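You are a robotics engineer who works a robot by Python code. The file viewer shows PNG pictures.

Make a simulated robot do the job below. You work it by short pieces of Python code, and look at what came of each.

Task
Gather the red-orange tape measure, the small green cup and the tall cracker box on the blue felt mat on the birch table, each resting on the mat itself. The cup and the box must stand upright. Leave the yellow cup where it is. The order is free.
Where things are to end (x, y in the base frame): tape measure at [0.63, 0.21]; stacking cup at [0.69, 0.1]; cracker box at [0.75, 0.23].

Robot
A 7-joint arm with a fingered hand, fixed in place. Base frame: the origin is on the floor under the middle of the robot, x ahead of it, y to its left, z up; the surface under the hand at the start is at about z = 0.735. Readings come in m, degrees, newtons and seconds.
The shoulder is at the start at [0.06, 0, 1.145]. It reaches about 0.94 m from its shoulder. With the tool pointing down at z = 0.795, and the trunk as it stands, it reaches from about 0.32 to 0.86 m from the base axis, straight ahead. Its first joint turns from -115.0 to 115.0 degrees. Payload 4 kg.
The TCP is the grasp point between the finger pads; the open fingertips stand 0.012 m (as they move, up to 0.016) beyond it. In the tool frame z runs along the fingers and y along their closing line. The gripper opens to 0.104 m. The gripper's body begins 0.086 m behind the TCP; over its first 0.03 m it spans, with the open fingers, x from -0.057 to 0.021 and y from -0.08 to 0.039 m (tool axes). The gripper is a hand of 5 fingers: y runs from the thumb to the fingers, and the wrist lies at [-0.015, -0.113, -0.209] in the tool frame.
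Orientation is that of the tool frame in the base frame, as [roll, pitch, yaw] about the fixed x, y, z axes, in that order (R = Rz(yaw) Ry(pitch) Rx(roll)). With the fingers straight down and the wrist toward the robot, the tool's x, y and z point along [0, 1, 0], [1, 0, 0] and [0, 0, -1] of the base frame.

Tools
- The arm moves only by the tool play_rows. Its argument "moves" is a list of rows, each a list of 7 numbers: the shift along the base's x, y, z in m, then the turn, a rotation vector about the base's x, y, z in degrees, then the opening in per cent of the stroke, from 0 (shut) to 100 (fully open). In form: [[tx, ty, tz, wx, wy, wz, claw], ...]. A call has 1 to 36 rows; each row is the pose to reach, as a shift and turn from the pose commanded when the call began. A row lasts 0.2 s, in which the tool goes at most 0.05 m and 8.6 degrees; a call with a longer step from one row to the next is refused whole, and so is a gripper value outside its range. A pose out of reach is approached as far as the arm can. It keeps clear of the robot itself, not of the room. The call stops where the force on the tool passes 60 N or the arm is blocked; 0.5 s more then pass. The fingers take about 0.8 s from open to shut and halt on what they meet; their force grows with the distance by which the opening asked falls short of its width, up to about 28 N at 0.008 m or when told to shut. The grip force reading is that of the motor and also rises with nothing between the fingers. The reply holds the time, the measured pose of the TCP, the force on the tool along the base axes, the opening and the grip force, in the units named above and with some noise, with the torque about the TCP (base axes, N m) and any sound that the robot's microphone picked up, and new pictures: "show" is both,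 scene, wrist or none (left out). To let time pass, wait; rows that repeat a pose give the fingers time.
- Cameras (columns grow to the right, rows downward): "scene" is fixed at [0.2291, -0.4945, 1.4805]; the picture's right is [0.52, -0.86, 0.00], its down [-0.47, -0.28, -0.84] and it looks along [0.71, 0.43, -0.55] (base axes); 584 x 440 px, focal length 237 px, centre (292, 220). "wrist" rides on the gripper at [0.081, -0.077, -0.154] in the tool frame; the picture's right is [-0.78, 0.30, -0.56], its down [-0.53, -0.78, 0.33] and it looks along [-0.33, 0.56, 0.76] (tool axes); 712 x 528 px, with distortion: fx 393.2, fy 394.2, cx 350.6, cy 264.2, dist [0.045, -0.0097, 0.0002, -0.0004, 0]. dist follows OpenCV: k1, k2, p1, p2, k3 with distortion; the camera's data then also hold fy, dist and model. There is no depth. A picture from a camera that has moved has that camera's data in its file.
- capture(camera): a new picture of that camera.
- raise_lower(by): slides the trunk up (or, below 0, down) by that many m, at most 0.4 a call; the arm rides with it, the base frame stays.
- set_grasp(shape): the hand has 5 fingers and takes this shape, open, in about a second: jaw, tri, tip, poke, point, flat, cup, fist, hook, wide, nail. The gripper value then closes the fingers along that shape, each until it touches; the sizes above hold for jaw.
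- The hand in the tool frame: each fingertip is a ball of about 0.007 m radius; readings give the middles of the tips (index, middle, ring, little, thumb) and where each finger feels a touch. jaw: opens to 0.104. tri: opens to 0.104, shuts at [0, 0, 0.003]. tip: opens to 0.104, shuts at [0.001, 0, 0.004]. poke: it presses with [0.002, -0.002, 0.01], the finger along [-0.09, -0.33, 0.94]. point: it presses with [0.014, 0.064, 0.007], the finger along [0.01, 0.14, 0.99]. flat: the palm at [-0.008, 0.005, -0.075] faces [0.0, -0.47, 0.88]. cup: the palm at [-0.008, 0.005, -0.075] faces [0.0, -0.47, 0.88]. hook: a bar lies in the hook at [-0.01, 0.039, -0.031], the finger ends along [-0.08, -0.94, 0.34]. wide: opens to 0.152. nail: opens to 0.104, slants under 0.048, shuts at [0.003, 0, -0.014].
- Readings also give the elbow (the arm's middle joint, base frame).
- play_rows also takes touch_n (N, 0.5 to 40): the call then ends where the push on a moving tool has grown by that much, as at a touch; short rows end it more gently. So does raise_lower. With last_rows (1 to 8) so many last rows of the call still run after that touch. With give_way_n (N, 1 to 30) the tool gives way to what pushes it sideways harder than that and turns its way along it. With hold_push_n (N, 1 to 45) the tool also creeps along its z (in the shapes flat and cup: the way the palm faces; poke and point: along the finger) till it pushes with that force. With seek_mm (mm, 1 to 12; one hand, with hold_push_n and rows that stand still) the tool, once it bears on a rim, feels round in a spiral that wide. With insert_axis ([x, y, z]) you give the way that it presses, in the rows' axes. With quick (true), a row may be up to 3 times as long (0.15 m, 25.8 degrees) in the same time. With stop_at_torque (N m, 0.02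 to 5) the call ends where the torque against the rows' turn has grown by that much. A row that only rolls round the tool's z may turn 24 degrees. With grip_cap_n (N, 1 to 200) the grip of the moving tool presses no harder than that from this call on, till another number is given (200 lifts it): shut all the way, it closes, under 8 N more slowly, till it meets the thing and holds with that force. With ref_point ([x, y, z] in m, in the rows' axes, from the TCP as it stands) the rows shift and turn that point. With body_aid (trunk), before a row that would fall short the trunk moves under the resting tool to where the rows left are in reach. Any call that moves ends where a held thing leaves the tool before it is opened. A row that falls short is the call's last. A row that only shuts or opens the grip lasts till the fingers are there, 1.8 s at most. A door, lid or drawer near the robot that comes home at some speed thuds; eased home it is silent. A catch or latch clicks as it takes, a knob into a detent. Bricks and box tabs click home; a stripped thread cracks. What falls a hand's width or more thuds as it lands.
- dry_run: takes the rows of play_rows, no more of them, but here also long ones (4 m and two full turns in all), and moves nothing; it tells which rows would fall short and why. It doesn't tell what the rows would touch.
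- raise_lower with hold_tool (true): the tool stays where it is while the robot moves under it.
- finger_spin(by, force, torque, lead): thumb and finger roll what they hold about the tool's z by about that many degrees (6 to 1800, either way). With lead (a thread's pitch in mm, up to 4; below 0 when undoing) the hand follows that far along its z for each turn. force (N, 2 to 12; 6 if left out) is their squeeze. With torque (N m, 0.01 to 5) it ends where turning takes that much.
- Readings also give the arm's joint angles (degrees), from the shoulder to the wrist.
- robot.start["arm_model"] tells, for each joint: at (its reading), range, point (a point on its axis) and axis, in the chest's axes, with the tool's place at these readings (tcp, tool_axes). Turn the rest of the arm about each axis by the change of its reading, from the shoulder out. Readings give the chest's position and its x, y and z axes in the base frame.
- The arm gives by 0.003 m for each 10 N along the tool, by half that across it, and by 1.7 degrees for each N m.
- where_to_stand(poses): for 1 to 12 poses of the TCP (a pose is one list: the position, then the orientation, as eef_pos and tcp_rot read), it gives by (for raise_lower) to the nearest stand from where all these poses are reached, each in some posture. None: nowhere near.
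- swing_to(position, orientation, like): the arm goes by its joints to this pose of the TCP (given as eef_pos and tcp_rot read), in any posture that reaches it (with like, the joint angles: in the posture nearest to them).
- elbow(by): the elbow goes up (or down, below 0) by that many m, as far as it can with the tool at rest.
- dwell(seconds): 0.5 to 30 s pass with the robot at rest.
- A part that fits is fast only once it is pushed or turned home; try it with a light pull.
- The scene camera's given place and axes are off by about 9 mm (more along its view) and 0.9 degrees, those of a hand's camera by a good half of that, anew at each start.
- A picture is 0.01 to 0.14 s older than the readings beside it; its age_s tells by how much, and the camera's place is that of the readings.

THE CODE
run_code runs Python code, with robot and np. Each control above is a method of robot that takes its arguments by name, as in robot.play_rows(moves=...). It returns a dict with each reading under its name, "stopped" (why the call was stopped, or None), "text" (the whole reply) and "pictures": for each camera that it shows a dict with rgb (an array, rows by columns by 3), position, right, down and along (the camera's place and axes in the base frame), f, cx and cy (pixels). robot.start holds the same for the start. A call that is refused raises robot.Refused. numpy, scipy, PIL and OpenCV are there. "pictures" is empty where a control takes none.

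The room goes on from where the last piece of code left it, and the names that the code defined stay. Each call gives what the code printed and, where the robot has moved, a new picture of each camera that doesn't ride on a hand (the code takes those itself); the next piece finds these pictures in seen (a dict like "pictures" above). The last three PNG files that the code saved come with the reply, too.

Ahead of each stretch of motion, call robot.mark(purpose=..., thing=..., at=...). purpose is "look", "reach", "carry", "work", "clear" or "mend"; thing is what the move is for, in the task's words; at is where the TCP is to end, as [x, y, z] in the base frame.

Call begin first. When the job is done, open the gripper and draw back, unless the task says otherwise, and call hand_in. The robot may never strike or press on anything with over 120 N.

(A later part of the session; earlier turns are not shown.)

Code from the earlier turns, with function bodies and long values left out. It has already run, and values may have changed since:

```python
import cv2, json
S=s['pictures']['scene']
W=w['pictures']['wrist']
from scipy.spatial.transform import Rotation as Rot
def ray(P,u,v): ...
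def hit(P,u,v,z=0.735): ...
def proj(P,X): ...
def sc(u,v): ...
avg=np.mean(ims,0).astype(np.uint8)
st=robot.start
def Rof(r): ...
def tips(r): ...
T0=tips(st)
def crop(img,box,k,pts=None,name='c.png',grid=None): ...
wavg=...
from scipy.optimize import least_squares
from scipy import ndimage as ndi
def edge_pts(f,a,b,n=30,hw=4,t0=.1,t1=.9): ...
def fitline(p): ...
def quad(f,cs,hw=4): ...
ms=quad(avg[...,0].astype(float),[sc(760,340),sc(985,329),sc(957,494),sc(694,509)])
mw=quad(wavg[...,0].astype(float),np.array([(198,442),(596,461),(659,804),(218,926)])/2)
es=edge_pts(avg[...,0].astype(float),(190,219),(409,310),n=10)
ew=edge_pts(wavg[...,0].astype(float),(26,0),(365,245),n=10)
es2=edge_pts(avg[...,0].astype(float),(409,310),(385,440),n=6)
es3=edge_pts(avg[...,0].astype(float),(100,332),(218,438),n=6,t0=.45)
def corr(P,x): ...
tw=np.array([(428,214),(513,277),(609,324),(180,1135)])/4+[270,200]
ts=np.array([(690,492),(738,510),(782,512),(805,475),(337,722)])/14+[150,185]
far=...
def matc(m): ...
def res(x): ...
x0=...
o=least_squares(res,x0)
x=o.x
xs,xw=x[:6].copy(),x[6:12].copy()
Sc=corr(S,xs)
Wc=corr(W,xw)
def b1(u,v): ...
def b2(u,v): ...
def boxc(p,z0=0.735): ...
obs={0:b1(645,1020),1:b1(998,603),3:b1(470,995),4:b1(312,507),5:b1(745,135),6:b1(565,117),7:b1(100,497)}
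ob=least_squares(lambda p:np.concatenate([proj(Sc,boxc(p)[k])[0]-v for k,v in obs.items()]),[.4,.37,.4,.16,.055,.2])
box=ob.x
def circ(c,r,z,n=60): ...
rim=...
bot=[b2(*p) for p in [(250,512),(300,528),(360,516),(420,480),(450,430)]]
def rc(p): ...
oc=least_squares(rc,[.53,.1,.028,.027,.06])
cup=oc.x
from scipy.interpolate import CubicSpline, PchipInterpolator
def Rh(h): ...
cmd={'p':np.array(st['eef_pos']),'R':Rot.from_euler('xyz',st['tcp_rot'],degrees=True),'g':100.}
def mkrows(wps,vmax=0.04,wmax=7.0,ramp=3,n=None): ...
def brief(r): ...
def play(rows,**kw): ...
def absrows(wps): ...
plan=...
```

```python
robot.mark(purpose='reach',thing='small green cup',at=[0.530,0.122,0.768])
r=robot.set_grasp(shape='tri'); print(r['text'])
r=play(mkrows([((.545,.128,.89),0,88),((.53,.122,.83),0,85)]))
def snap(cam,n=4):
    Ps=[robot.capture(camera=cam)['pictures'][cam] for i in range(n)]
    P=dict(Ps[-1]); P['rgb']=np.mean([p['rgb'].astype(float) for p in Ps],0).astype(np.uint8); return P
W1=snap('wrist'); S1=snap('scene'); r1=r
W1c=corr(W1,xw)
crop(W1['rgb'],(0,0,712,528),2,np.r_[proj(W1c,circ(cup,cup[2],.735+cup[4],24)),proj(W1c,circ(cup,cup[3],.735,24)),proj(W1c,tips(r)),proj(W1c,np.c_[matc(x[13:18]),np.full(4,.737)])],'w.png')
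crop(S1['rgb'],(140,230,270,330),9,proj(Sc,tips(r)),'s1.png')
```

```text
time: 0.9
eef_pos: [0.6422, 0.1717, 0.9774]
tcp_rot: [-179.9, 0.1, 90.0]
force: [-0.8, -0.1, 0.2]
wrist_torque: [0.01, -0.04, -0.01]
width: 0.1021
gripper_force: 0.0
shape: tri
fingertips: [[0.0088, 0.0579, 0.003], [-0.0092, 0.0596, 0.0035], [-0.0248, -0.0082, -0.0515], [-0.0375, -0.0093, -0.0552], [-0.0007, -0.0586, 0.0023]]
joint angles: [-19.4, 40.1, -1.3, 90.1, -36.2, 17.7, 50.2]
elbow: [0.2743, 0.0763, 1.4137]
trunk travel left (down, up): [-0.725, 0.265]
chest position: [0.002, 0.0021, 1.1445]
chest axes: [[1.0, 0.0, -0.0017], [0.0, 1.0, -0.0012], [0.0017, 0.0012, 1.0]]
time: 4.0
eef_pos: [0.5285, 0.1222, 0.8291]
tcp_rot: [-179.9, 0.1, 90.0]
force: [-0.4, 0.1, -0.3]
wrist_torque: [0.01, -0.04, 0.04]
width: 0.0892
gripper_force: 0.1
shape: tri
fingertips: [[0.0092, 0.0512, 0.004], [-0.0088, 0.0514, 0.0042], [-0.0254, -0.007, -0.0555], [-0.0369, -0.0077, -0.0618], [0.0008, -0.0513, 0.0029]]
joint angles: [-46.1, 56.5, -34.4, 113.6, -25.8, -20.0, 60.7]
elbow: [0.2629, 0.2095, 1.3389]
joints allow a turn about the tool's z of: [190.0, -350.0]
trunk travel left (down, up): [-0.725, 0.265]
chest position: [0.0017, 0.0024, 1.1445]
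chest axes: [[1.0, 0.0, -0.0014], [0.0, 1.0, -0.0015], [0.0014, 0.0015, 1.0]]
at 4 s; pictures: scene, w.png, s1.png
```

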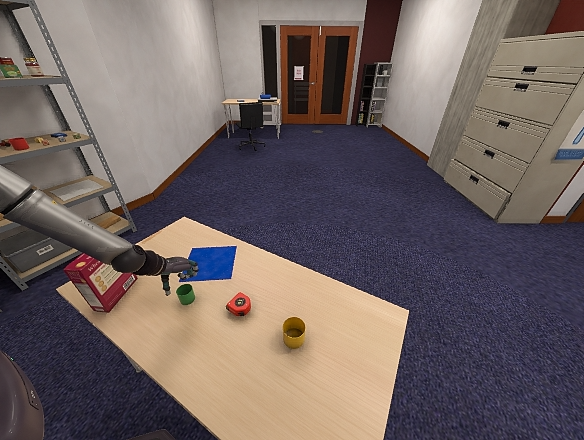

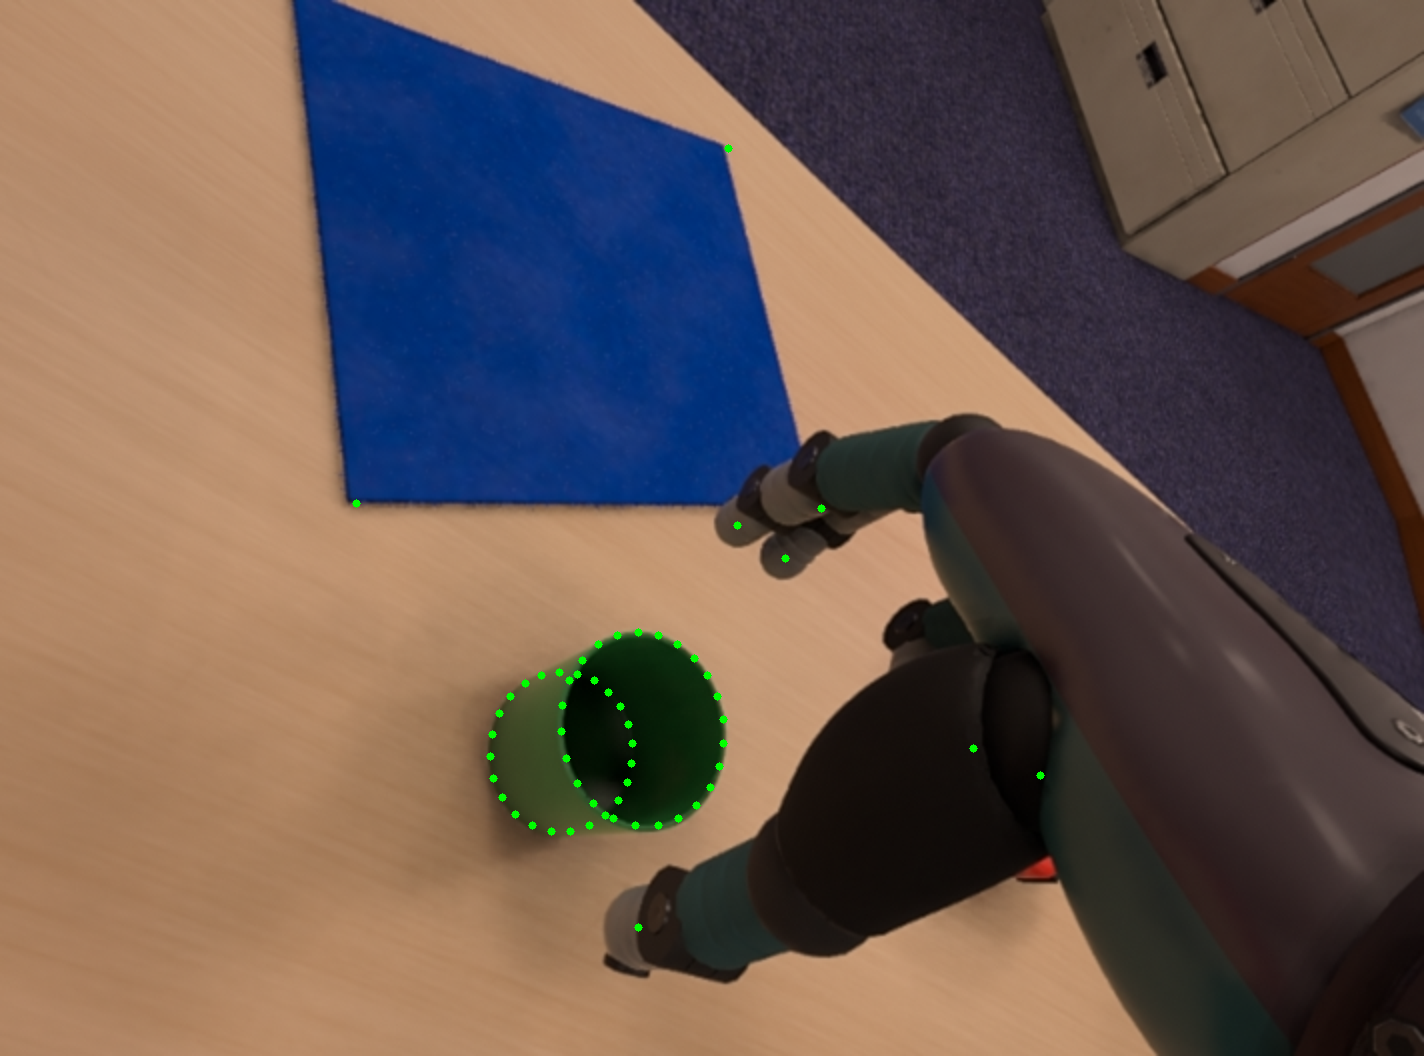

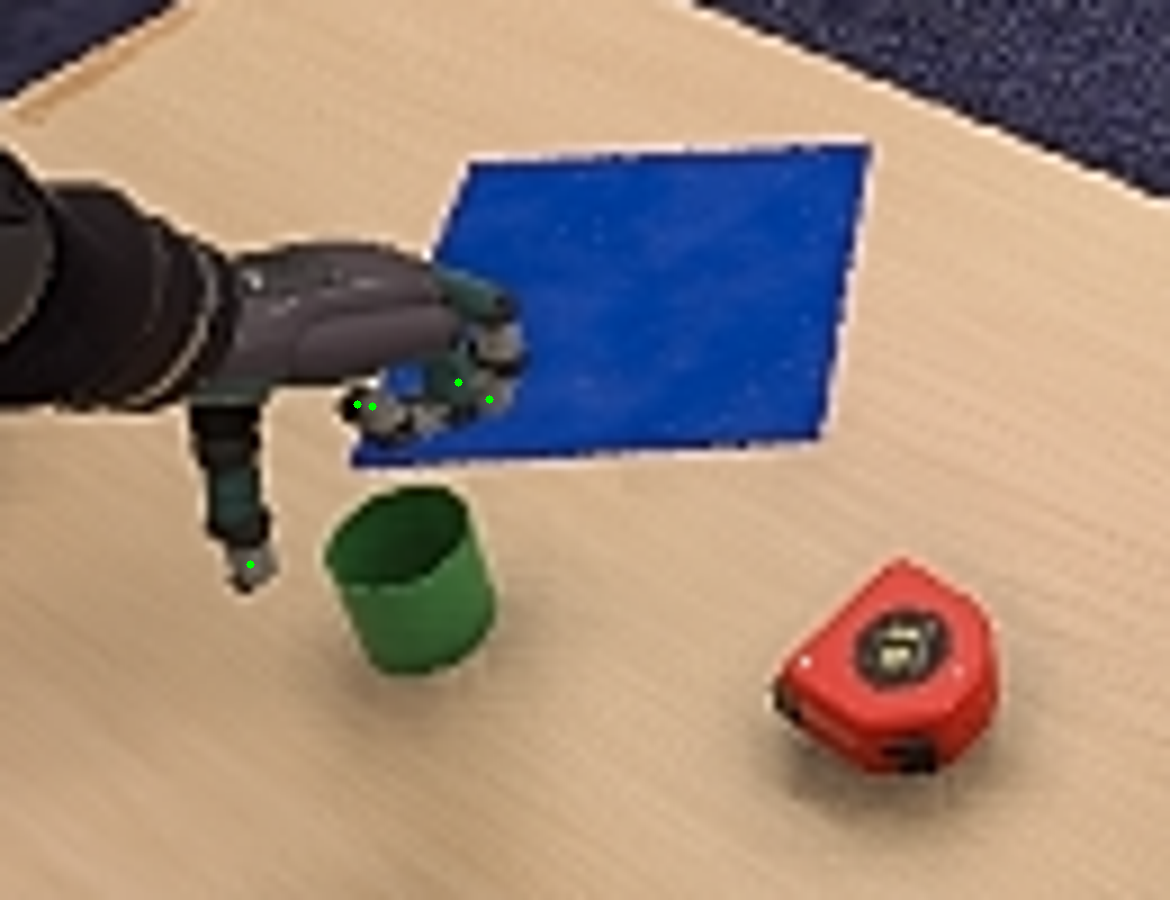

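```python
robot.mark(purpose='reach',thing='small green cup',at=[0.530,0.120,0.770])
rows=mkrows([((.5305,.1198,.770),0,80)],vmax=.025,ramp=2)
last=rows[-1].copy(); last[6]=0
r=play(np.vstack([rows,last]),grip_cap_n=9)
W2=snap('wrist'); W2c=corr(W2,xw)
crop(W2['rgb'],(0,0,712,528),2,np.r_[proj(W2c,circ(cup,cup[2],.735+cup[4],24)),proj(W2c,circ(cup,cup[3],.735,24)),proj(W2c,tips(r))],'w.png')
```

```text
time: 7.2
eef_pos: [0.5295, 0.1209, 0.7704]
tcp_rot: [-179.9, 0.1, 90.0]
force: [0.3, 0.2, -0.5]
wrist_torque: [0.06, 0.0, 0.01]
width: 0.0483
gripper_force: 9.4
shape: tri
fingertips: [[0.0091, 0.0311, 0.0032], [-0.0096, 0.0315, 0.0039], [-0.0245, -0.0066, -0.0576], [-0.0368, -0.0071, -0.0638], [-0.0003, -0.0317, 0.0027]]
touch: [[0.0072, 0.0259, 0.0042], [-0.0076, 0.0271, 0.0038], -, -, [0.0001, -0.0258, 0.0025]]
joint angles: [-46.8, 68.0, -34.6, 109.4, -20.1, -25.5, 61.6]
elbow: [0.2806, 0.2344, 1.2762]
joints allow a turn about the tool's z of: [180.0, -350.0]
trunk travel left (down, up): [-0.725, 0.265]
chest position: [0.0017, 0.0025, 1.1446]
chest axes: [[1.0, 0.0, -0.0015], [0.0, 1.0, -0.0016], [0.0015, 0.0016, 1.0]]
at 7 s; pictures: scene, w.png
```

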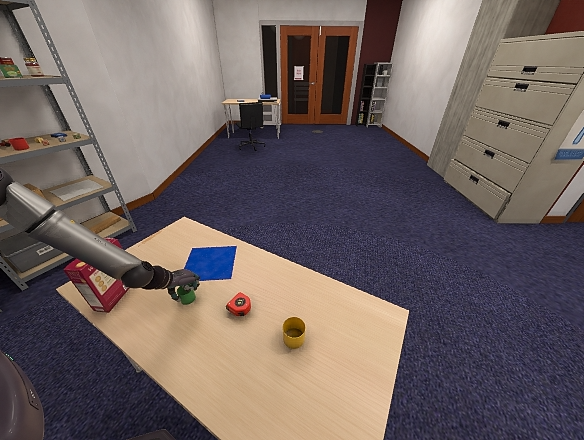

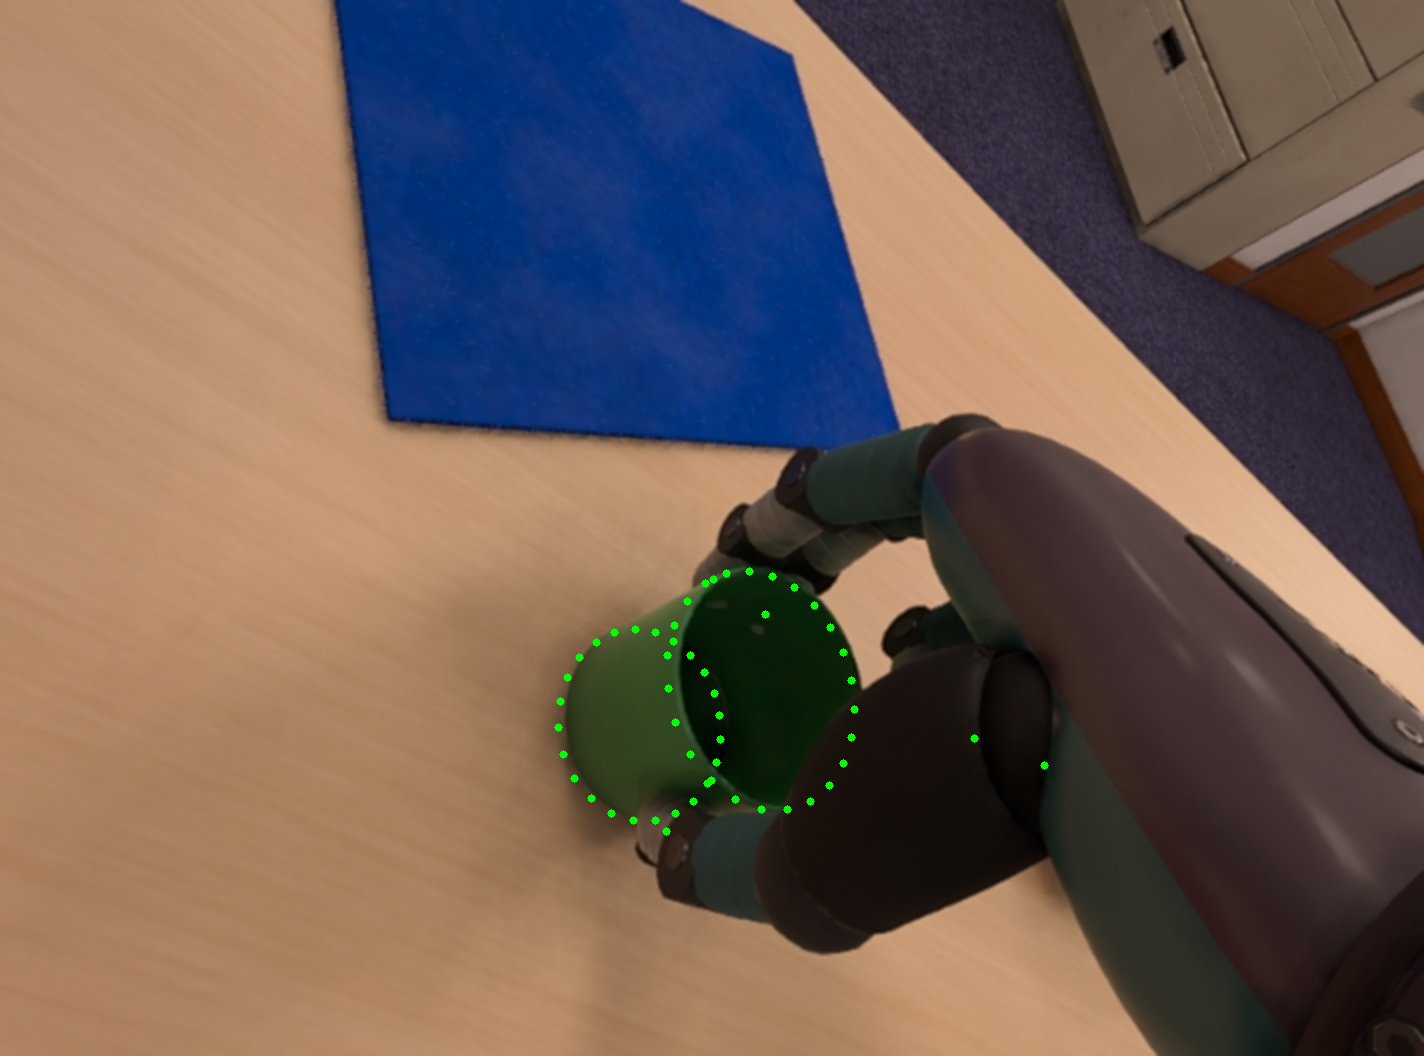

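```python
robot.mark(purpose='carry',thing='small green cup',at=[0.691,0.101,0.773])
r=play(mkrows([((.535,.119,.795),0,0),((.61,.11,.82),0,0),((.686,.102,.80),0,0),((.6915,.101,.782),0,0)],vmax=.035))
rows=[[0,0,-d,0,0,0,0] for d in (.003,.006,.008,.010,.012,.014)]
r=play(rows,touch_n=2.0)
W3=snap('wrist'); W3c=corr(W3,xw)
cc=np.array(r['eef_pos'])
crop(W3['rgb'],(0,0,712,528),2,np.r_[proj(W3c,circ(cc,cup[2],.738+cup[4],24)),proj(W3c,circ(cc,cup[3],.738,24)),proj(W3c,np.c_[matc(x[13:18]),np.full(4,.737)])],'w.png')
```

```text
time: 9.5
eef_pos: [0.6908, 0.1004, 0.7814]
tcp_rot: [180.0, 0.0, 90.0]
force: [0.1, 0.0, 0.2]
wrist_torque: [0.0, 0.02, 0.01]
width: 0.0476
gripper_force: 9.0
shape: tri
fingertips: [[0.0097, 0.0301, 0.0041], [-0.0091, 0.0312, 0.0043], [-0.0255, -0.0052, -0.0649], [-0.0371, -0.0062, -0.0708], [-0.0003, -0.0317, 0.0027]]
touch: [[0.007, 0.026, 0.0043], [-0.007, 0.0264, 0.0041], -, -, [-0.0002, -0.0269, 0.0026]]
joint angles: [-17.3, 68.2, -12.4, 77.9, -45.2, -2.4, 62.1]
elbow: [0.37, 0.1003, 1.2745]
joints allow a turn about the tool's z of: [100.0, -20.0]
trunk travel left (down, up): [-0.725, 0.265]
chest position: [0.0024, 0.002, 1.1443]
chest axes: [[1.0, 0.0, -0.0021], [0.0, 1.0, -0.0011], [0.0021, 0.0011, 1.0]]
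time: 11.3
eef_pos: [0.6917, 0.1006, 0.7732]
tcp_rot: [179.9, 0.0, 90.0]
force: [0.2, 0.0, 0.6]
wrist_torque: [-0.02, -0.07, -0.02]
width: 0.0477
gripper_force: 9.3
shape: tri
fingertips: [[0.0097, 0.0301, 0.0041], [-0.0091, 0.0312, 0.0043], [-0.0255, -0.0052, -0.0649], [-0.0371, -0.0062, -0.0708], [-0.0003, -0.0317, 0.0027]]
touch: [[0.0068, 0.0262, 0.0045], [-0.0068, 0.0262, 0.0042], -, -, [0.0004, -0.0267, 0.0026]]
joint angles: [-18.3, 69.4, -13.8, 77.6, -44.0, -3.5, 62.3]
elbow: [0.3723, 0.1038, 1.27]
joints allow a turn about the tool's z of: [100.0, -20.0]
trunk travel left (down, up): [-0.725, 0.265]
chest position: [0.0024, 0.002, 1.1443]
chest axes: [[1.0, 0.0, -0.0021], [0.0, 1.0, -0.0012], [0.0021, 0.0012, 1.0]]
stopped in row 6: the force on the tool changed by as much as was asked; the commanded pose now lies on the row's line, as far along as the tool got
at 11 s; pictures: scene, w.png
```

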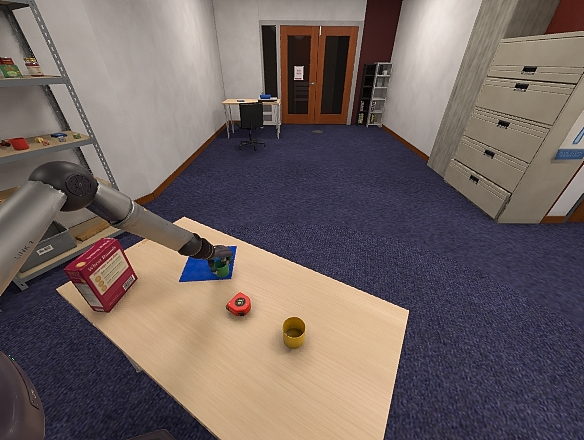

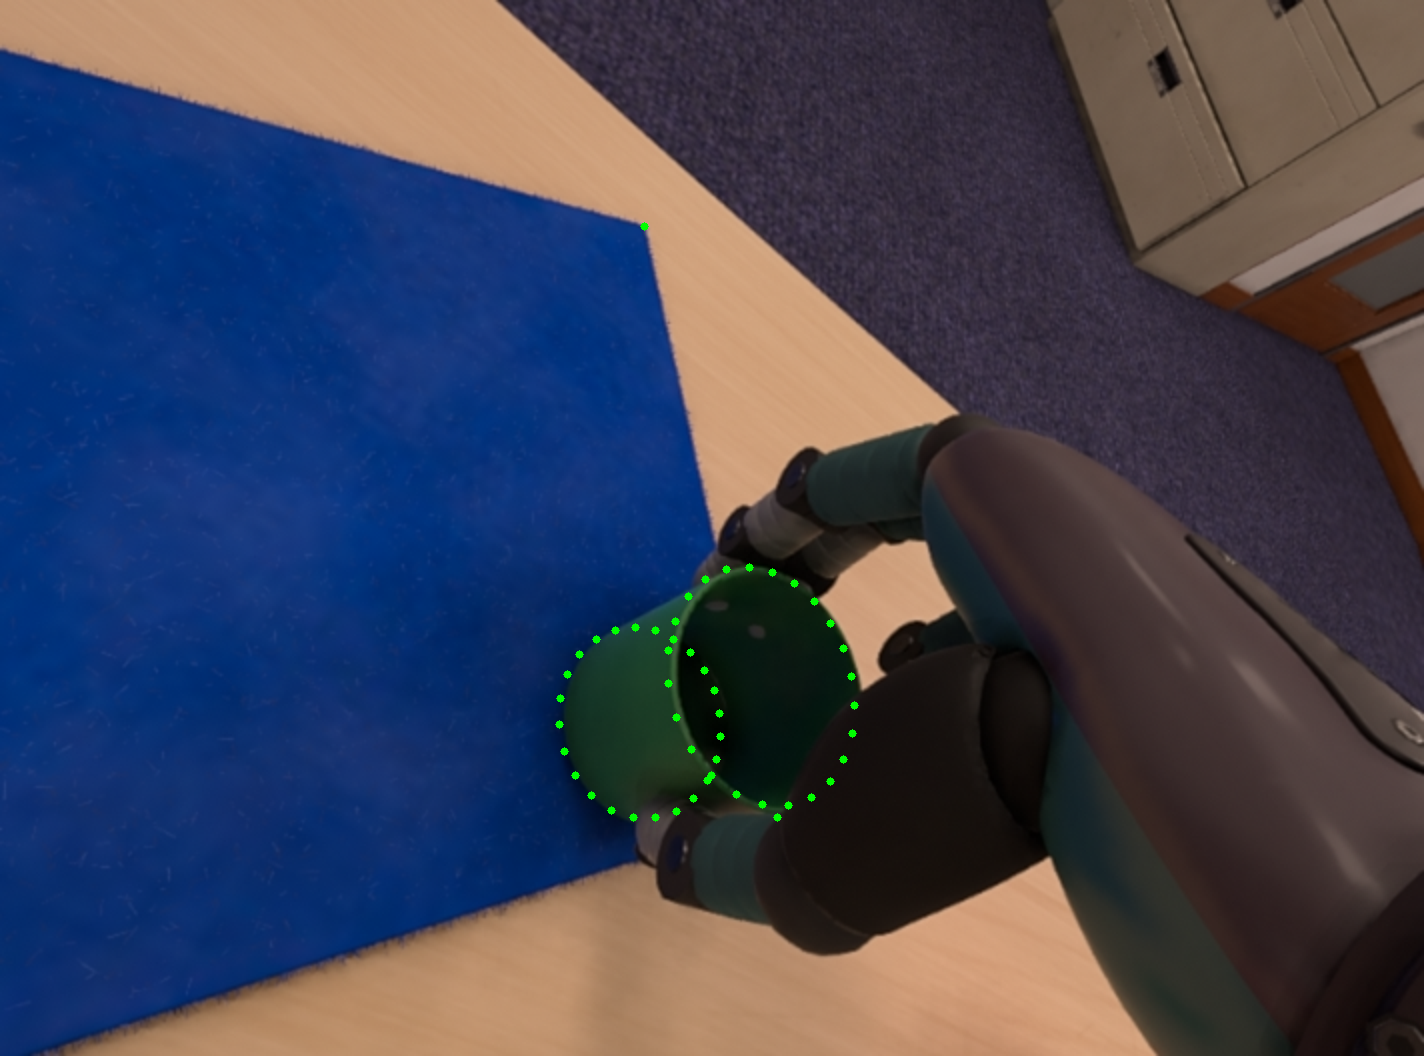

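```python
robot.mark(purpose='clear',thing='small green cup',at=[0.688,0.095,0.825])
r=play([[0,0,0,0,0,0,80]])
robot.mark(purpose='reach',thing='red-orange tape measure',at=[0.604,-0.070,0.753])
r=play(mkrows([((.6917,.1005,.815),0,85),((.655,.025,.85),-1,100),((.610,-.06,.83),-2,100),((.604,-.070,.805),-2,100)],vmax=.038))
W4=snap('wrist'); W4c=corr(W4,xw); r4=r
tp=np.array([[0.6387,-0.0448],[0.5717,-0.042],[0.5699,-0.0833],[0.5827,-0.1048],[0.6035,-0.1112],[0.6226,-0.1031],[0.6369,-0.0824]])
crop(W4['rgb'],(0,0,712,528),2,np.r_[proj(W4c,np.c_[tp,np.full(7,.765)]),proj(W4c,tips(r))],'w.png')
S4=snap('scene')
crop(S4['rgb'],(160,230,290,330),9,proj(Sc,tips(r)),'s1.png')
```

```text
time: 12.9
eef_pos: [0.6915, 0.1004, 0.7729]
tcp_rot: [180.0, 0.0, 90.0]
force: [-0.1, -0.8, -0.4]
mean force: [-0.08, 0.17, 0.28]
wrist_torque: [0.01, 0.0, 0.07]
width: 0.0846
gripper_force: 0.1
shape: tri
fingertips: [[0.0087, 0.0486, 0.0045], [-0.0093, 0.049, 0.004], [-0.0255, -0.0068, -0.0558], [-0.0368, -0.0078, -0.0632], [0.0, -0.0494, 0.0035]]
joint angles: [-18.2, 69.4, -13.7, 77.6, -44.0, -3.5, 62.3]
elbow: [0.3723, 0.1038, 1.27]
joints allow a turn about the tool's z of: [100.0, -20.0]
trunk travel left (down, up): [-0.725, 0.265]
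chest position: [0.0024, 0.002, 1.1443]
chest axes: [[1.0, 0.0, -0.0021], [0.0, 1.0, -0.0011], [0.0021, 0.0011, 1.0]]
time: 15.4
eef_pos: [0.6031, -0.0706, 0.8045]
tcp_rot: [-179.6, -0.1, 88.2]
force: [-0.6, 0.1, -0.1]
wrist_torque: [-0.02, 0.0, -0.04]
width: 0.1012
gripper_force: 0.0
shape: tri
fingertips: [[0.0089, 0.0575, 0.0028], [-0.0091, 0.059, 0.0037], [-0.0254, -0.0072, -0.0544], [-0.037, -0.0077, -0.0626], [0.0011, -0.0587, 0.0018]]
joint angles: [-3.5, 59.1, -18.3, 98.9, -46.4, -21.0, 50.7]
elbow: [0.3596, 0.0159, 1.3236]
joints allow a turn about the tool's z of: [190.0, -330.0]
trunk travel left (down, up): [-0.725, 0.265]
chest position: [0.0026, 0.0011, 1.144]
chest axes: [[1.0, 0.0, -0.0019], [0.0, 1.0, -0.0005], [0.0019, 0.0005, 1.0]]
at 15 s; pictures: scene, w.png, s1.png
```

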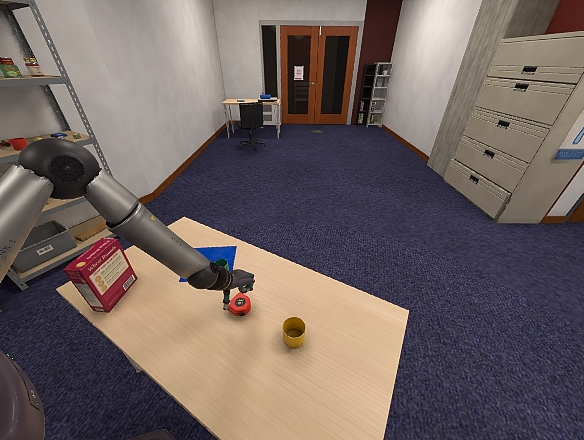

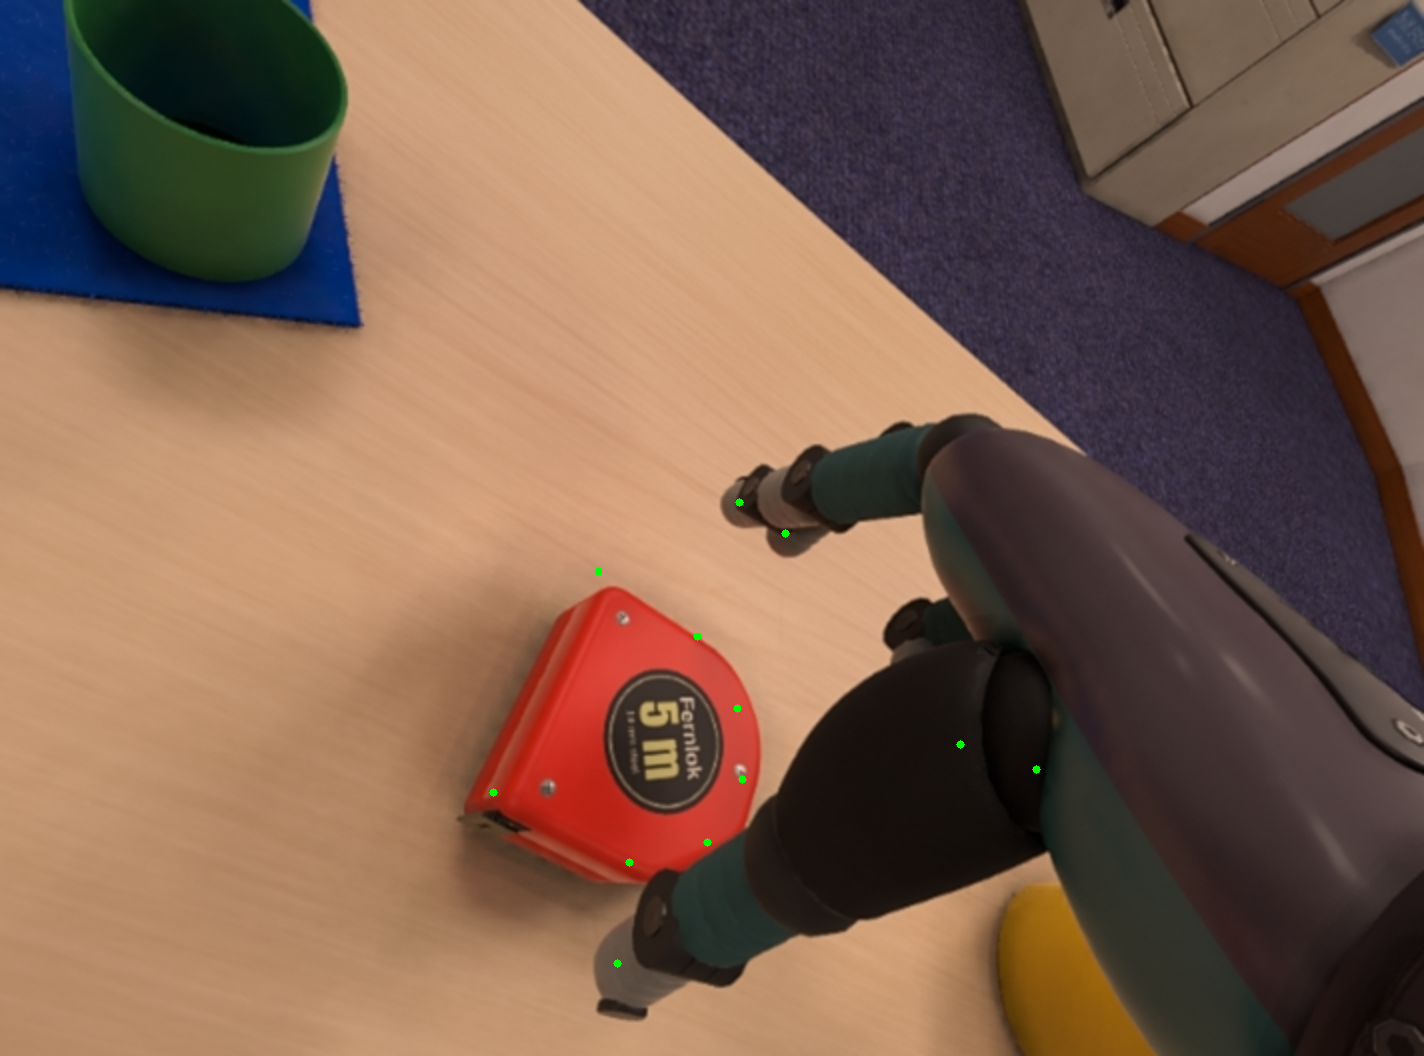

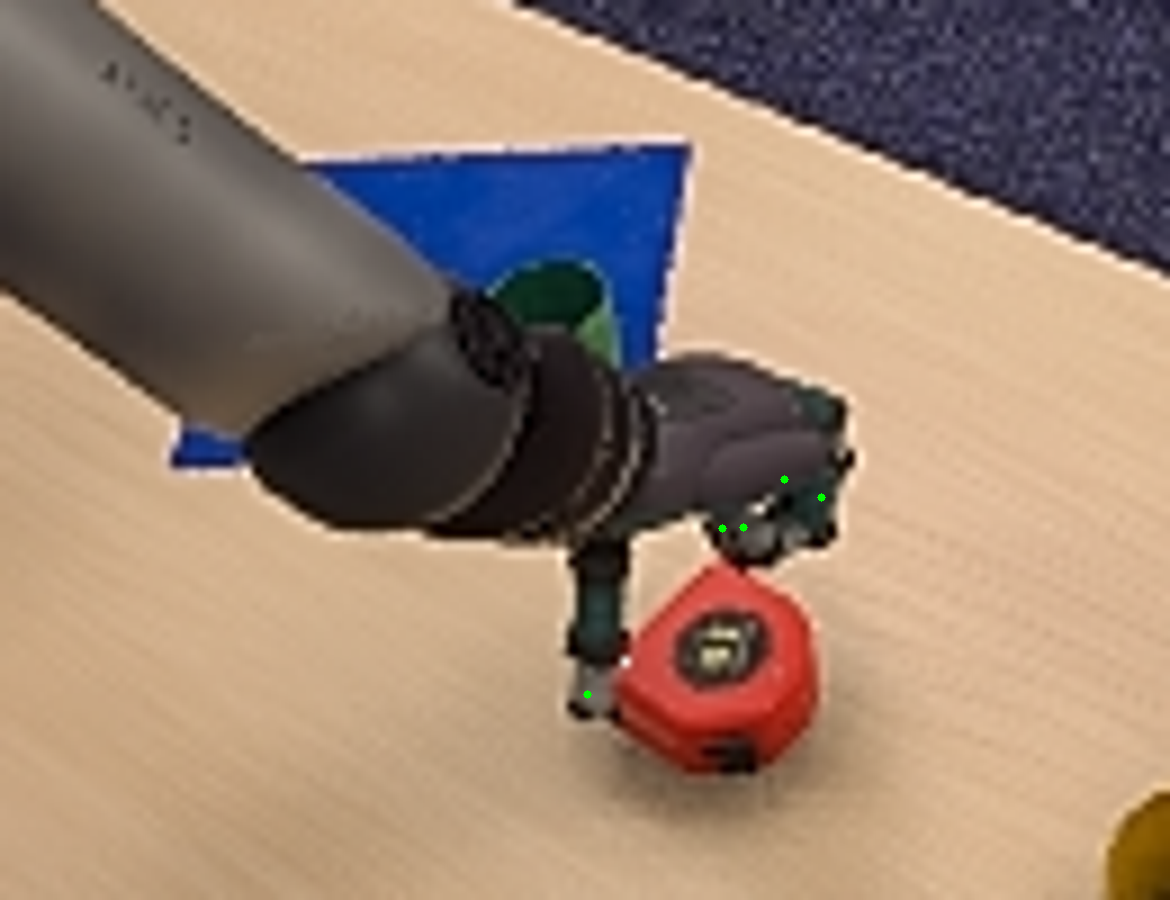

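```python
def tri(obs):
    A=np.zeros((3,3));b=np.zeros(3)
    for P,u,v in obs:
        d=ray(P,u,v);d/=np.linalg.norm(d);M=np.eye(3)-np.outer(d,d);A+=M;b+=M@P['position']
    return np.linalg.solve(A,b)
print('label',tri([(W4c,662/2,741/2),(Sc,*b2(1130,480))]))
print('screw',tri([(W4c,622/2,618/2),(Wc,270+545/4,200+1194/4)]))
for z in (.765,.77):
  for p in [(612,587),(697,637),(740,685),(760,750),(745,830),(500,797),(630,865),(662,741)]: print(p,hit(W4c,p[0]/2,p[1]/2,z))
for p in [(558,618),(466,800),(490,835),(600,882)]: print(p,hit(W4c,p[0]/2,p[1]/2,.738))
print(hit(W4c,361/2,325/2,.738))
```

```text
label [ 0.6005 -0.0781  0.7723]
screw [ 0.6285 -0.0561  0.7667]
(612, 587) [ 0.6366 -0.0505  0.765 ]
(697, 637) [ 0.6367 -0.0823  0.765 ]
(740, 685) [ 0.6298 -0.1018  0.765 ]
(760, 750) [ 0.6142 -0.1147  0.765 ]
(745, 830) [ 0.5905 -0.1161  0.765 ]
(500, 797) [ 0.5714 -0.0439  0.765 ]
(630, 865) [ 0.5693 -0.0837  0.765 ]
(662, 741) [ 0.6025 -0.0816  0.765 ]
(612, 587) [ 0.634  -0.0487  0.77  ]
(697, 637) [ 0.634  -0.0797  0.77  ]
(740, 685) [ 0.6273 -0.0987  0.77  ]
(760, 750) [ 0.6121 -0.1113  0.77  ]
(745, 830) [ 0.589  -0.1127  0.77  ]
(500, 797) [ 0.5704 -0.0423  0.77  ]
(630, 865) [ 0.5683 -0.0811  0.77  ]
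(662, 741) [ 0.6006 -0.0791  0.77  ]
(558, 618) [ 0.632  -0.0472  0.738 ]
(466, 800) [ 0.5728 -0.044   0.738 ]
(490, 835) [ 0.5672 -0.0541  0.738 ]
(600, 882) [ 0.5672 -0.0901  0.738 ]
[0.6856 0.0473 0.738 ]
at 15 s; pictures: none, as the robot has not moved
```

```python
robot.mark(purpose='reach',thing='red-orange tape measure',at=[0.6015,-0.072,0.756])
rows=mkrows([((.602,-.072,.756),-4,100)],vmax=.022,ramp=2)
last=rows[-1].copy(); last[6]=0
r=play(np.vstack([rows,last]),grip_cap_n=16)
W5=snap('wrist'); W5c=corr(W5,xw); r5=r
crop(W5['rgb'],(0,0,712,528),2,proj(W5c,tips(r)),'w.png')
```

```text
time: 19.3
eef_pos: [0.5992, -0.073, 0.7558]
tcp_rot: [-179.7, -0.2, 86.2]
force: [-0.1, 0.0, 0.3]
wrist_torque: [0.03, 0.01, 0.01]
width: 0.0716
gripper_force: 16.3
shape: tri
fingertips: [[0.0075, 0.0457, 0.006], [-0.0092, 0.0388, 0.0042], [-0.0244, -0.0069, -0.0619], [-0.0355, -0.008, -0.0674], [0.0012, -0.0399, 0.0027]]
touch: [[0.0082, 0.0335, -0.016], [-0.0092, 0.0335, 0.0038], -, -, [0.0013, -0.0346, 0.0035]]
joint angles: [-5.9, 67.2, -20.9, 96.1, -37.3, -24.8, 47.6]
elbow: [0.3814, 0.0336, 1.2786]
joints allow a turn about the tool's z of: [180.0, -340.0]
trunk travel left (down, up): [-0.725, 0.265]
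chest position: [0.0027, 0.0011, 1.144]
chest axes: [[1.0, 0.0, -0.002], [0.0, 1.0, -0.0006], [0.002, 0.0006, 1.0]]
at 19 s; pictures: scene, w.png
```

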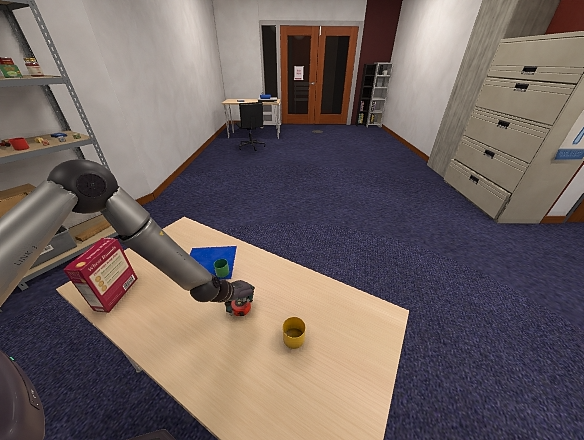

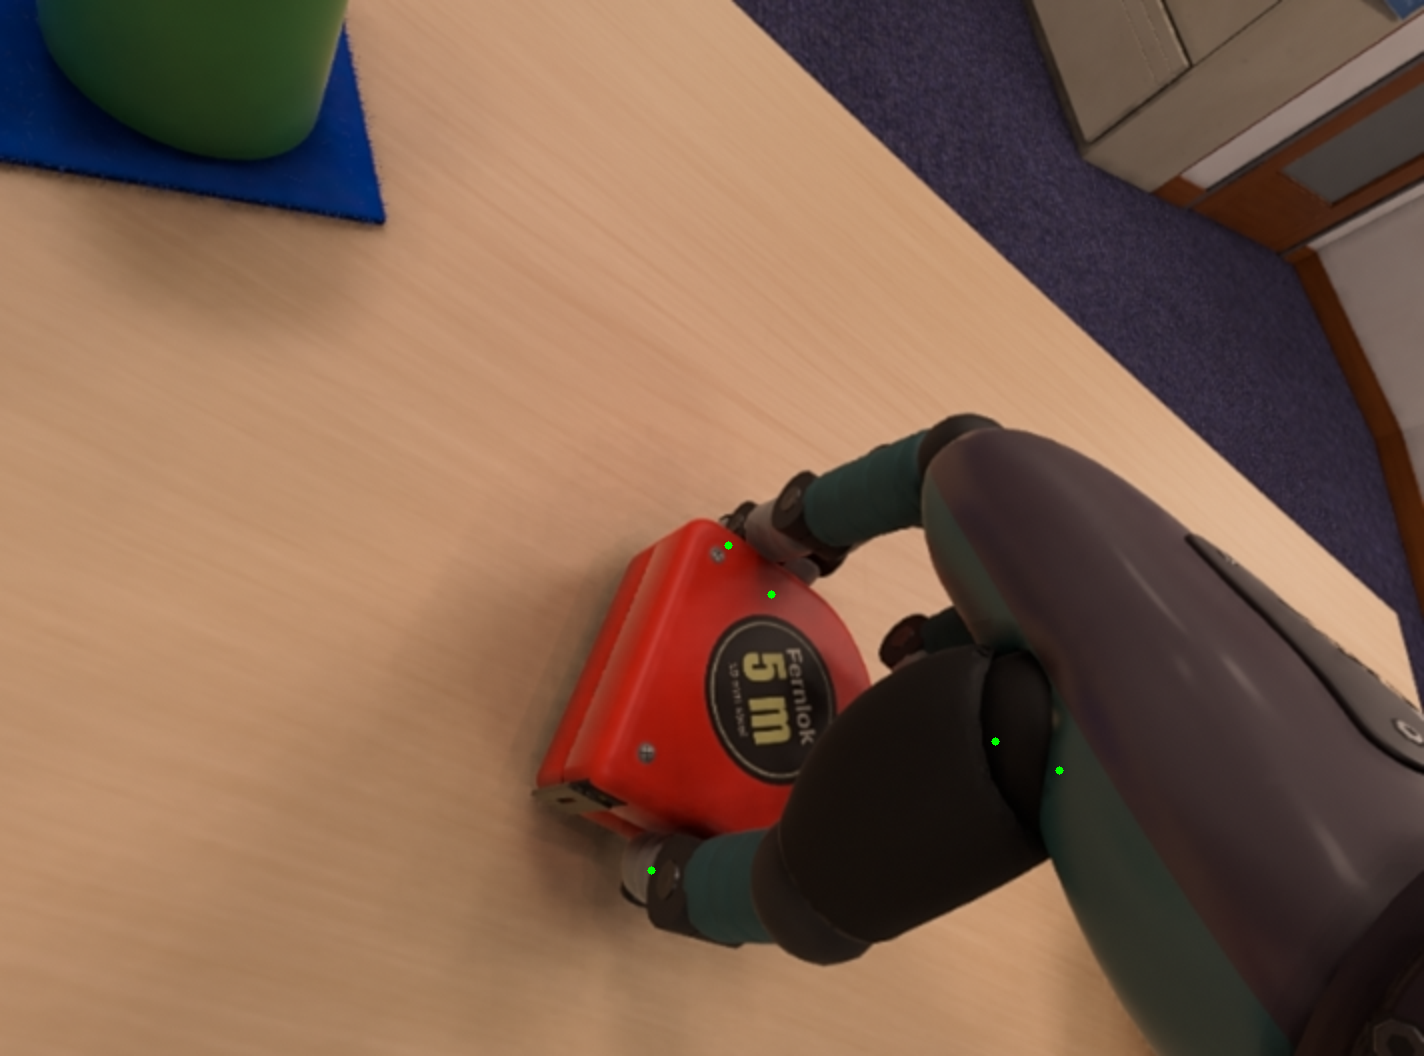

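```python
robot.mark(purpose='carry',thing='red-orange tape measure',at=[0.628,0.2125,0.759])
r=play(mkrows([((.602,-.068,.785),-4,0),((.600,.02,.83),7,0),((.606,.13,.83),24,0),((.626,.207,.80),35,0),((.6285,.2125,.773),35,0)],vmax=.035))
W6=snap('wrist'); W6c=corr(W6,xw); r6=r
crop(W6['rgb'],(0,0,712,528),2,np.r_[proj(W6c,tips(r)),proj(W6c,np.c_[matc(x[13:18]),np.full(4,.737)])],'w.png')
```

```text
time: 22.8
eef_pos: [0.6291, 0.2109, 0.7729]
tcp_rot: [-179.9, 0.0, 124.8]
force: [-0.1, -0.1, -1.9]
wrist_torque: [0.02, 0.04, -0.03]
width: 0.0719
gripper_force: 16.4
shape: tri
fingertips: [[0.0075, 0.0457, 0.006], [-0.0089, 0.0403, 0.0051], [-0.0257, -0.0035, -0.066], [-0.0371, -0.0057, -0.0696], [0.0016, -0.0364, 0.0039]]
touch: [[0.0096, 0.038, -0.005], [-0.0084, 0.0361, 0.0044], -, -, [0.0011, -0.0307, 0.0036]]
joint angles: [-14.7, 66.7, 1.0, 82.4, -68.4, -11.9, 51.5]
elbow: [0.3667, 0.0821, 1.2838]
joints allow a turn about the tool's z of: [150.0, 0.0]
trunk travel left (down, up): [-0.725, 0.265]
chest position: [0.002, 0.0021, 1.1455]
chest axes: [[1.0, 0.0, -0.0022], [0.0, 1.0, -0.0013], [0.0022, 0.0013, 1.0]]
at 23 s; pictures: scene, w.png
```

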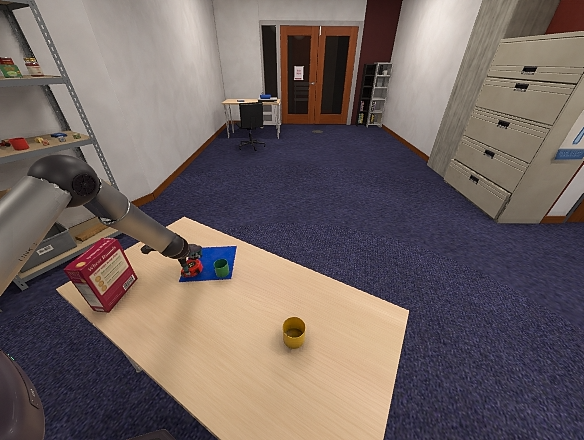

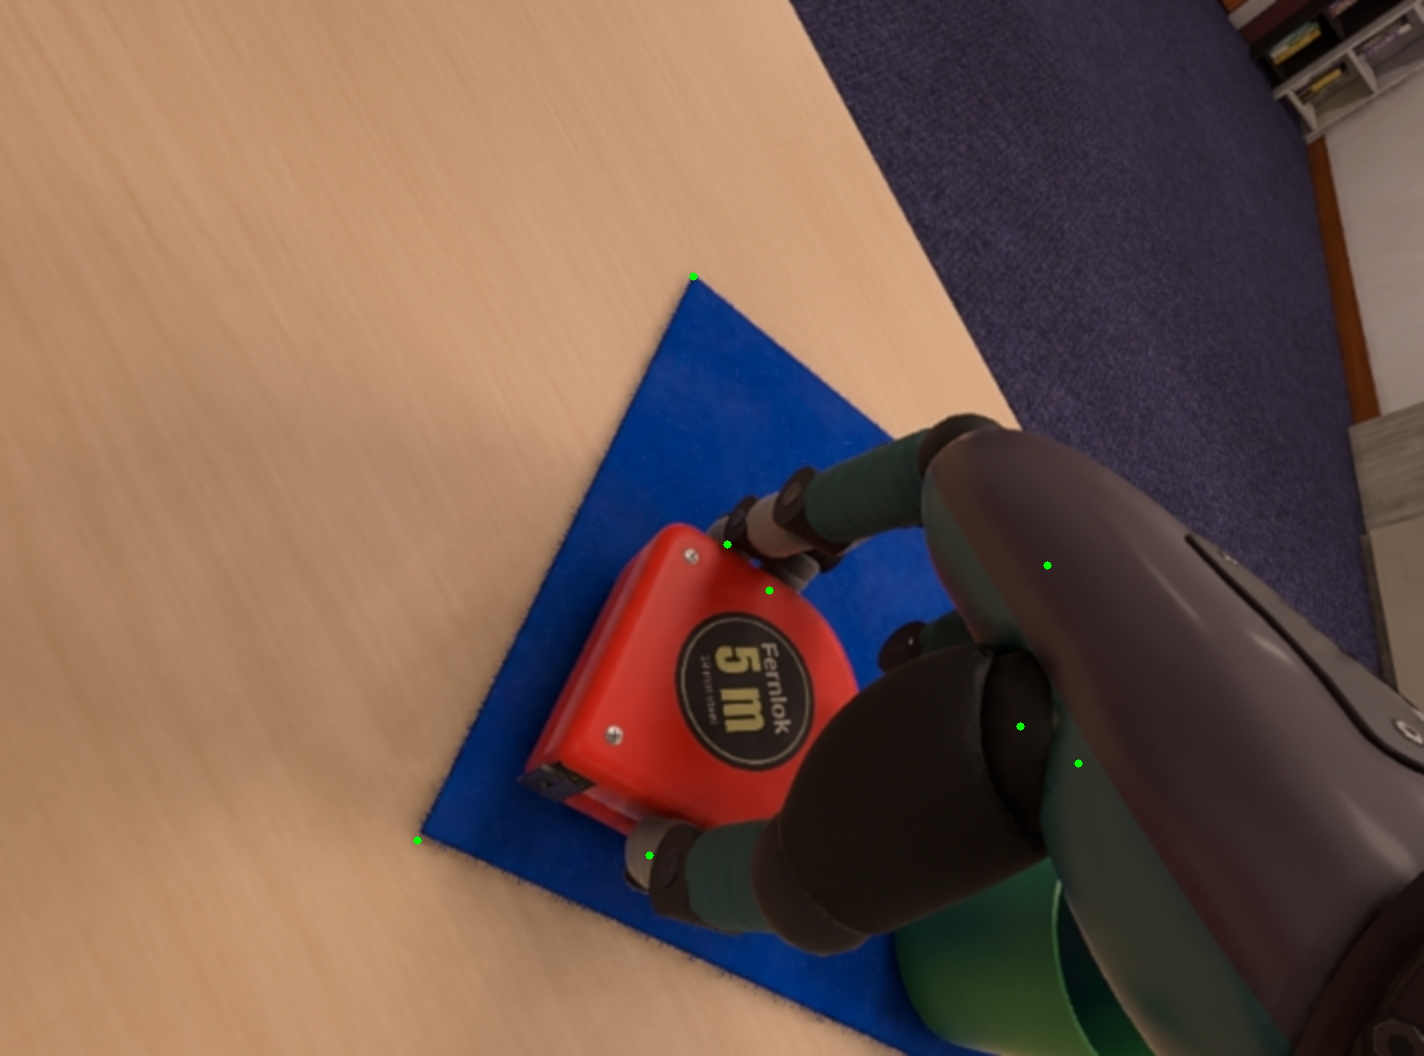

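```python
def topPose(Pref,Pnew,zref,poly):
    g0=cv2.cvtColor(Pref['rgb'],cv2.COLOR_RGB2GRAY);g1=cv2.cvtColor(Pnew['rgb'],cv2.COLOR_RGB2GRAY)
    k=3; g0=cv2.resize(g0,None,fx=k,fy=k,interpolation=cv2.INTER_CUBIC);g1=cv2.resize(g1,None,fx=k,fy=k,interpolation=cv2.INTER_CUBIC)
    m=np.zeros_like(g0);cv2.fillPoly(m,[(np.array(poly)*k/2).astype(np.int32)],255)
    sf=cv2.SIFT_create(contrastThreshold=.02);k0,d0=sf.detectAndCompute(g0,m);k1,d1=sf.detectAndCompute(g1,None)
    mm=[a for a,b in cv2.BFMatcher().knnMatch(d0,d1,k=2) if a.distance<.75*b.distance]
    p0=np.array([k0[a.queryIdx].pt for a in mm])/k+.5/k;p1=np.array([k1[a.trainIdx].pt for a in mm])/k+.5/k
    H,inl=cv2.findHomography(p0,p1,cv2.RANSAC,1.0);inl=inl.ravel()>0
    return np.array([hit(Pref,*p,zref) for p in p0[inl]]),p1[inl]
poly=[(600,600),(700,640),(755,750),(700,830),(530,810)]
c0=np.array([.601,-.078,.771])
for Pn,guess in ((W5c,[0,0,0,0,0,0]),(W6c,[.03,.285,.017,0,0,.68])):
    X,p=topPose(W4c,Pn,.771,poly)
    oo=least_squares(lambda q:(proj(Pn,Rot.from_rotvec(q[3:]).apply(X-c0)+c0+q[:3])-p).ravel(),guess)
    q=oo.x;Rq=Rot.from_rotvec(q[3:]);print(len(X),np.std(oo.fun),'top centre',c0+q[:3],'centre',c0+q[:3]+Rq.apply([0,0,-.018]),Rq.as_euler('xyz',degrees=True),'normal',Rq.apply([0,0,1]))
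    print(Rq.apply(np.c_[tp,np.full(7,.735)]-c0)+c0+q[:3])
```

```text
52 0.2654354897353967 top centre [ 0.6004 -0.0775  0.7706] centre [ 0.6006 -0.0773  0.7526] [ 0.7077 -0.3897 -0.6177] normal [-0.0069 -0.0123  0.9999]
[[ 0.6387 -0.0443  0.7352]
 [ 0.5718 -0.0408  0.7348]
 [ 0.5695 -0.0821  0.7343]
 [ 0.5821 -0.1037  0.7341]
 [ 0.6028 -0.1103  0.7342]
 [ 0.622  -0.1024  0.7344]
 [ 0.6365 -0.0819  0.7348]]
50 0.24551887715549214 top centre [0.6363 0.2111 0.7766] centre [0.6376 0.2091 0.7588] [-7.8604  0.2542 35.4919] normal [-0.0758  0.1139  0.9906]
[[0.6506 0.2557 0.7363]
 [0.5944 0.2191 0.7362]
 [0.6167 0.1847 0.7419]
 [0.6395 0.1748 0.7447]
 [0.6601 0.1817 0.7455]
 [0.671  0.1993 0.7443]
 [0.6708 0.2243 0.7414]]
at 23 s; pictures: none, as the robot has not moved
```

```python
cen=c0+q[:3]+Rq.apply([0,0,-.018]); nrm=Rq.apply([0,0,1])
ax=np.cross(nrm,[0,0,1]); ang=np.degrees(np.arcsin(np.linalg.norm(ax))); ax/=np.linalg.norm(ax)
off=np.array(r6['eef_pos'])-cen
tgt=np.array([.6315,.209,.7585])
rows=[]
for f,dz in [(.2,0),(.55,0),(.85,0),(1,-.001),(1,-.003),(1,-.005),(1,-.007),(1,-.009)]:
    Rr=Rot.from_rotvec(ax*ang*f,degrees=True)
    p=cen+(tgt-cen)*f+Rr.apply(off)+[0,0,dz]
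    rows.append(np.r_[p-np.array(r6['eef_pos']),ax*ang*f,0])
print(np.array(rows))
d=robot.dry_run(moves=np.array(rows).tolist());print(d['text'])
if 'every row' in d['text']:
    robot.mark(purpose='carry',thing='red-orange tape measure',at=(np.array(r6['eef_pos'])+rows[4][:3]).round(3).tolist())
    r=play(rows,touch_n=3.0)
    W7=snap('wrist'); W7c=corr(W7,xw)
    X,p=topPose(W4c,W7c,.771,poly)
    oo=least_squares(lambda q:(proj(W7c,Rot.from_rotvec(q[3:]).apply(X-c0)+c0+q[:3])-p).ravel(),q)
    q=oo.x;Rq=Rot.from_rotvec(q[3:]);print(len(X),np.std(oo.fun),'top centre',c0+q[:3],'centre',c0+q[:3]+Rq.apply([0,0,-.018]),Rq.as_euler('xyz',degrees=True))
    crop(W7['rgb'],(0,0,712,528),2,np.r_[proj(W7c,tips(r)),proj(W7c,np.c_[matc(x[13:18]),np.full(4,.737)])],'w.png')
```

```text
[[-0.001  -0.0003  0.0001  1.3093  0.8716 -0.      0.    ]
 [-0.0028 -0.001   0.0003  3.6006  2.3969 -0.      0.    ]
 [-0.0043 -0.0015  0.0004  5.5646  3.7043 -0.      0.    ]
 [-0.005  -0.0017 -0.0006  6.5466  4.358  -0.      0.    ]
 [-0.005  -0.0017 -0.0026  6.5466  4.358  -0.      0.    ]
 [-0.005  -0.0017 -0.0046  6.5466  4.358  -0.      0.    ]
 [-0.005  -0.0017 -0.0066  6.5466  4.358  -0.      0.    ]
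 [-0.005  -0.0017 -0.0086  6.5466  4.358  -0.      0.    ]]
every row is in reach
fingertips at the last pose, as now bent (base frame): [[0.655, 0.245, 0.76], [0.661, 0.228, 0.759], [0.639, 0.181, 0.827], [0.644, 0.17, 0.829], [0.592, 0.191, 0.762]]
time: 25.0
eef_pos: [0.6236, 0.2123, 0.7683]
tcp_rot: [179.9, -8.0, 124.9]
force: [0.3, 0.1, -0.6]
wrist_torque: [0.03, -0.03, -0.02]
width: 0.0687
gripper_force: 16.1
shape: tri
fingertips: [[0.0077, 0.0428, 0.0066], [-0.0088, 0.0415, 0.0041], [-0.0257, -0.0035, -0.066], [-0.0371, -0.0057, -0.0696], [0.0016, -0.0364, 0.0039]]
touch: [[0.0094, 0.037, 0.0032], [-0.0096, 0.0362, 0.0042], -, -, [-0.0008, -0.0313, 0.0031]]
joint angles: [-6.9, 68.6, 8.1, 80.9, -87.6, -14.4, 67.3]
elbow: [0.383, 0.039, 1.2713]
joints allow a turn about the tool's z of: [150.0, -90.0]
trunk travel left (down, up): [-0.726, 0.264]
chest position: [0.002, 0.0019, 1.1454]
chest axes: [[1.0, 0.0, -0.0022], [0.0, 1.0, -0.0012], [0.0022, 0.0012, 1.0]]
stopped in row 8: the force on the tool changed by as much as was asked; the commanded pose now lies on the row's line, as far along as the tool got
58 0.22234304820065182 top centre [0.629  0.21   0.7729] centre [0.6286 0.21   0.7549] [ 0.7189  0.7626 35.2998]
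at 25 s; pictures: scene, w.png
```

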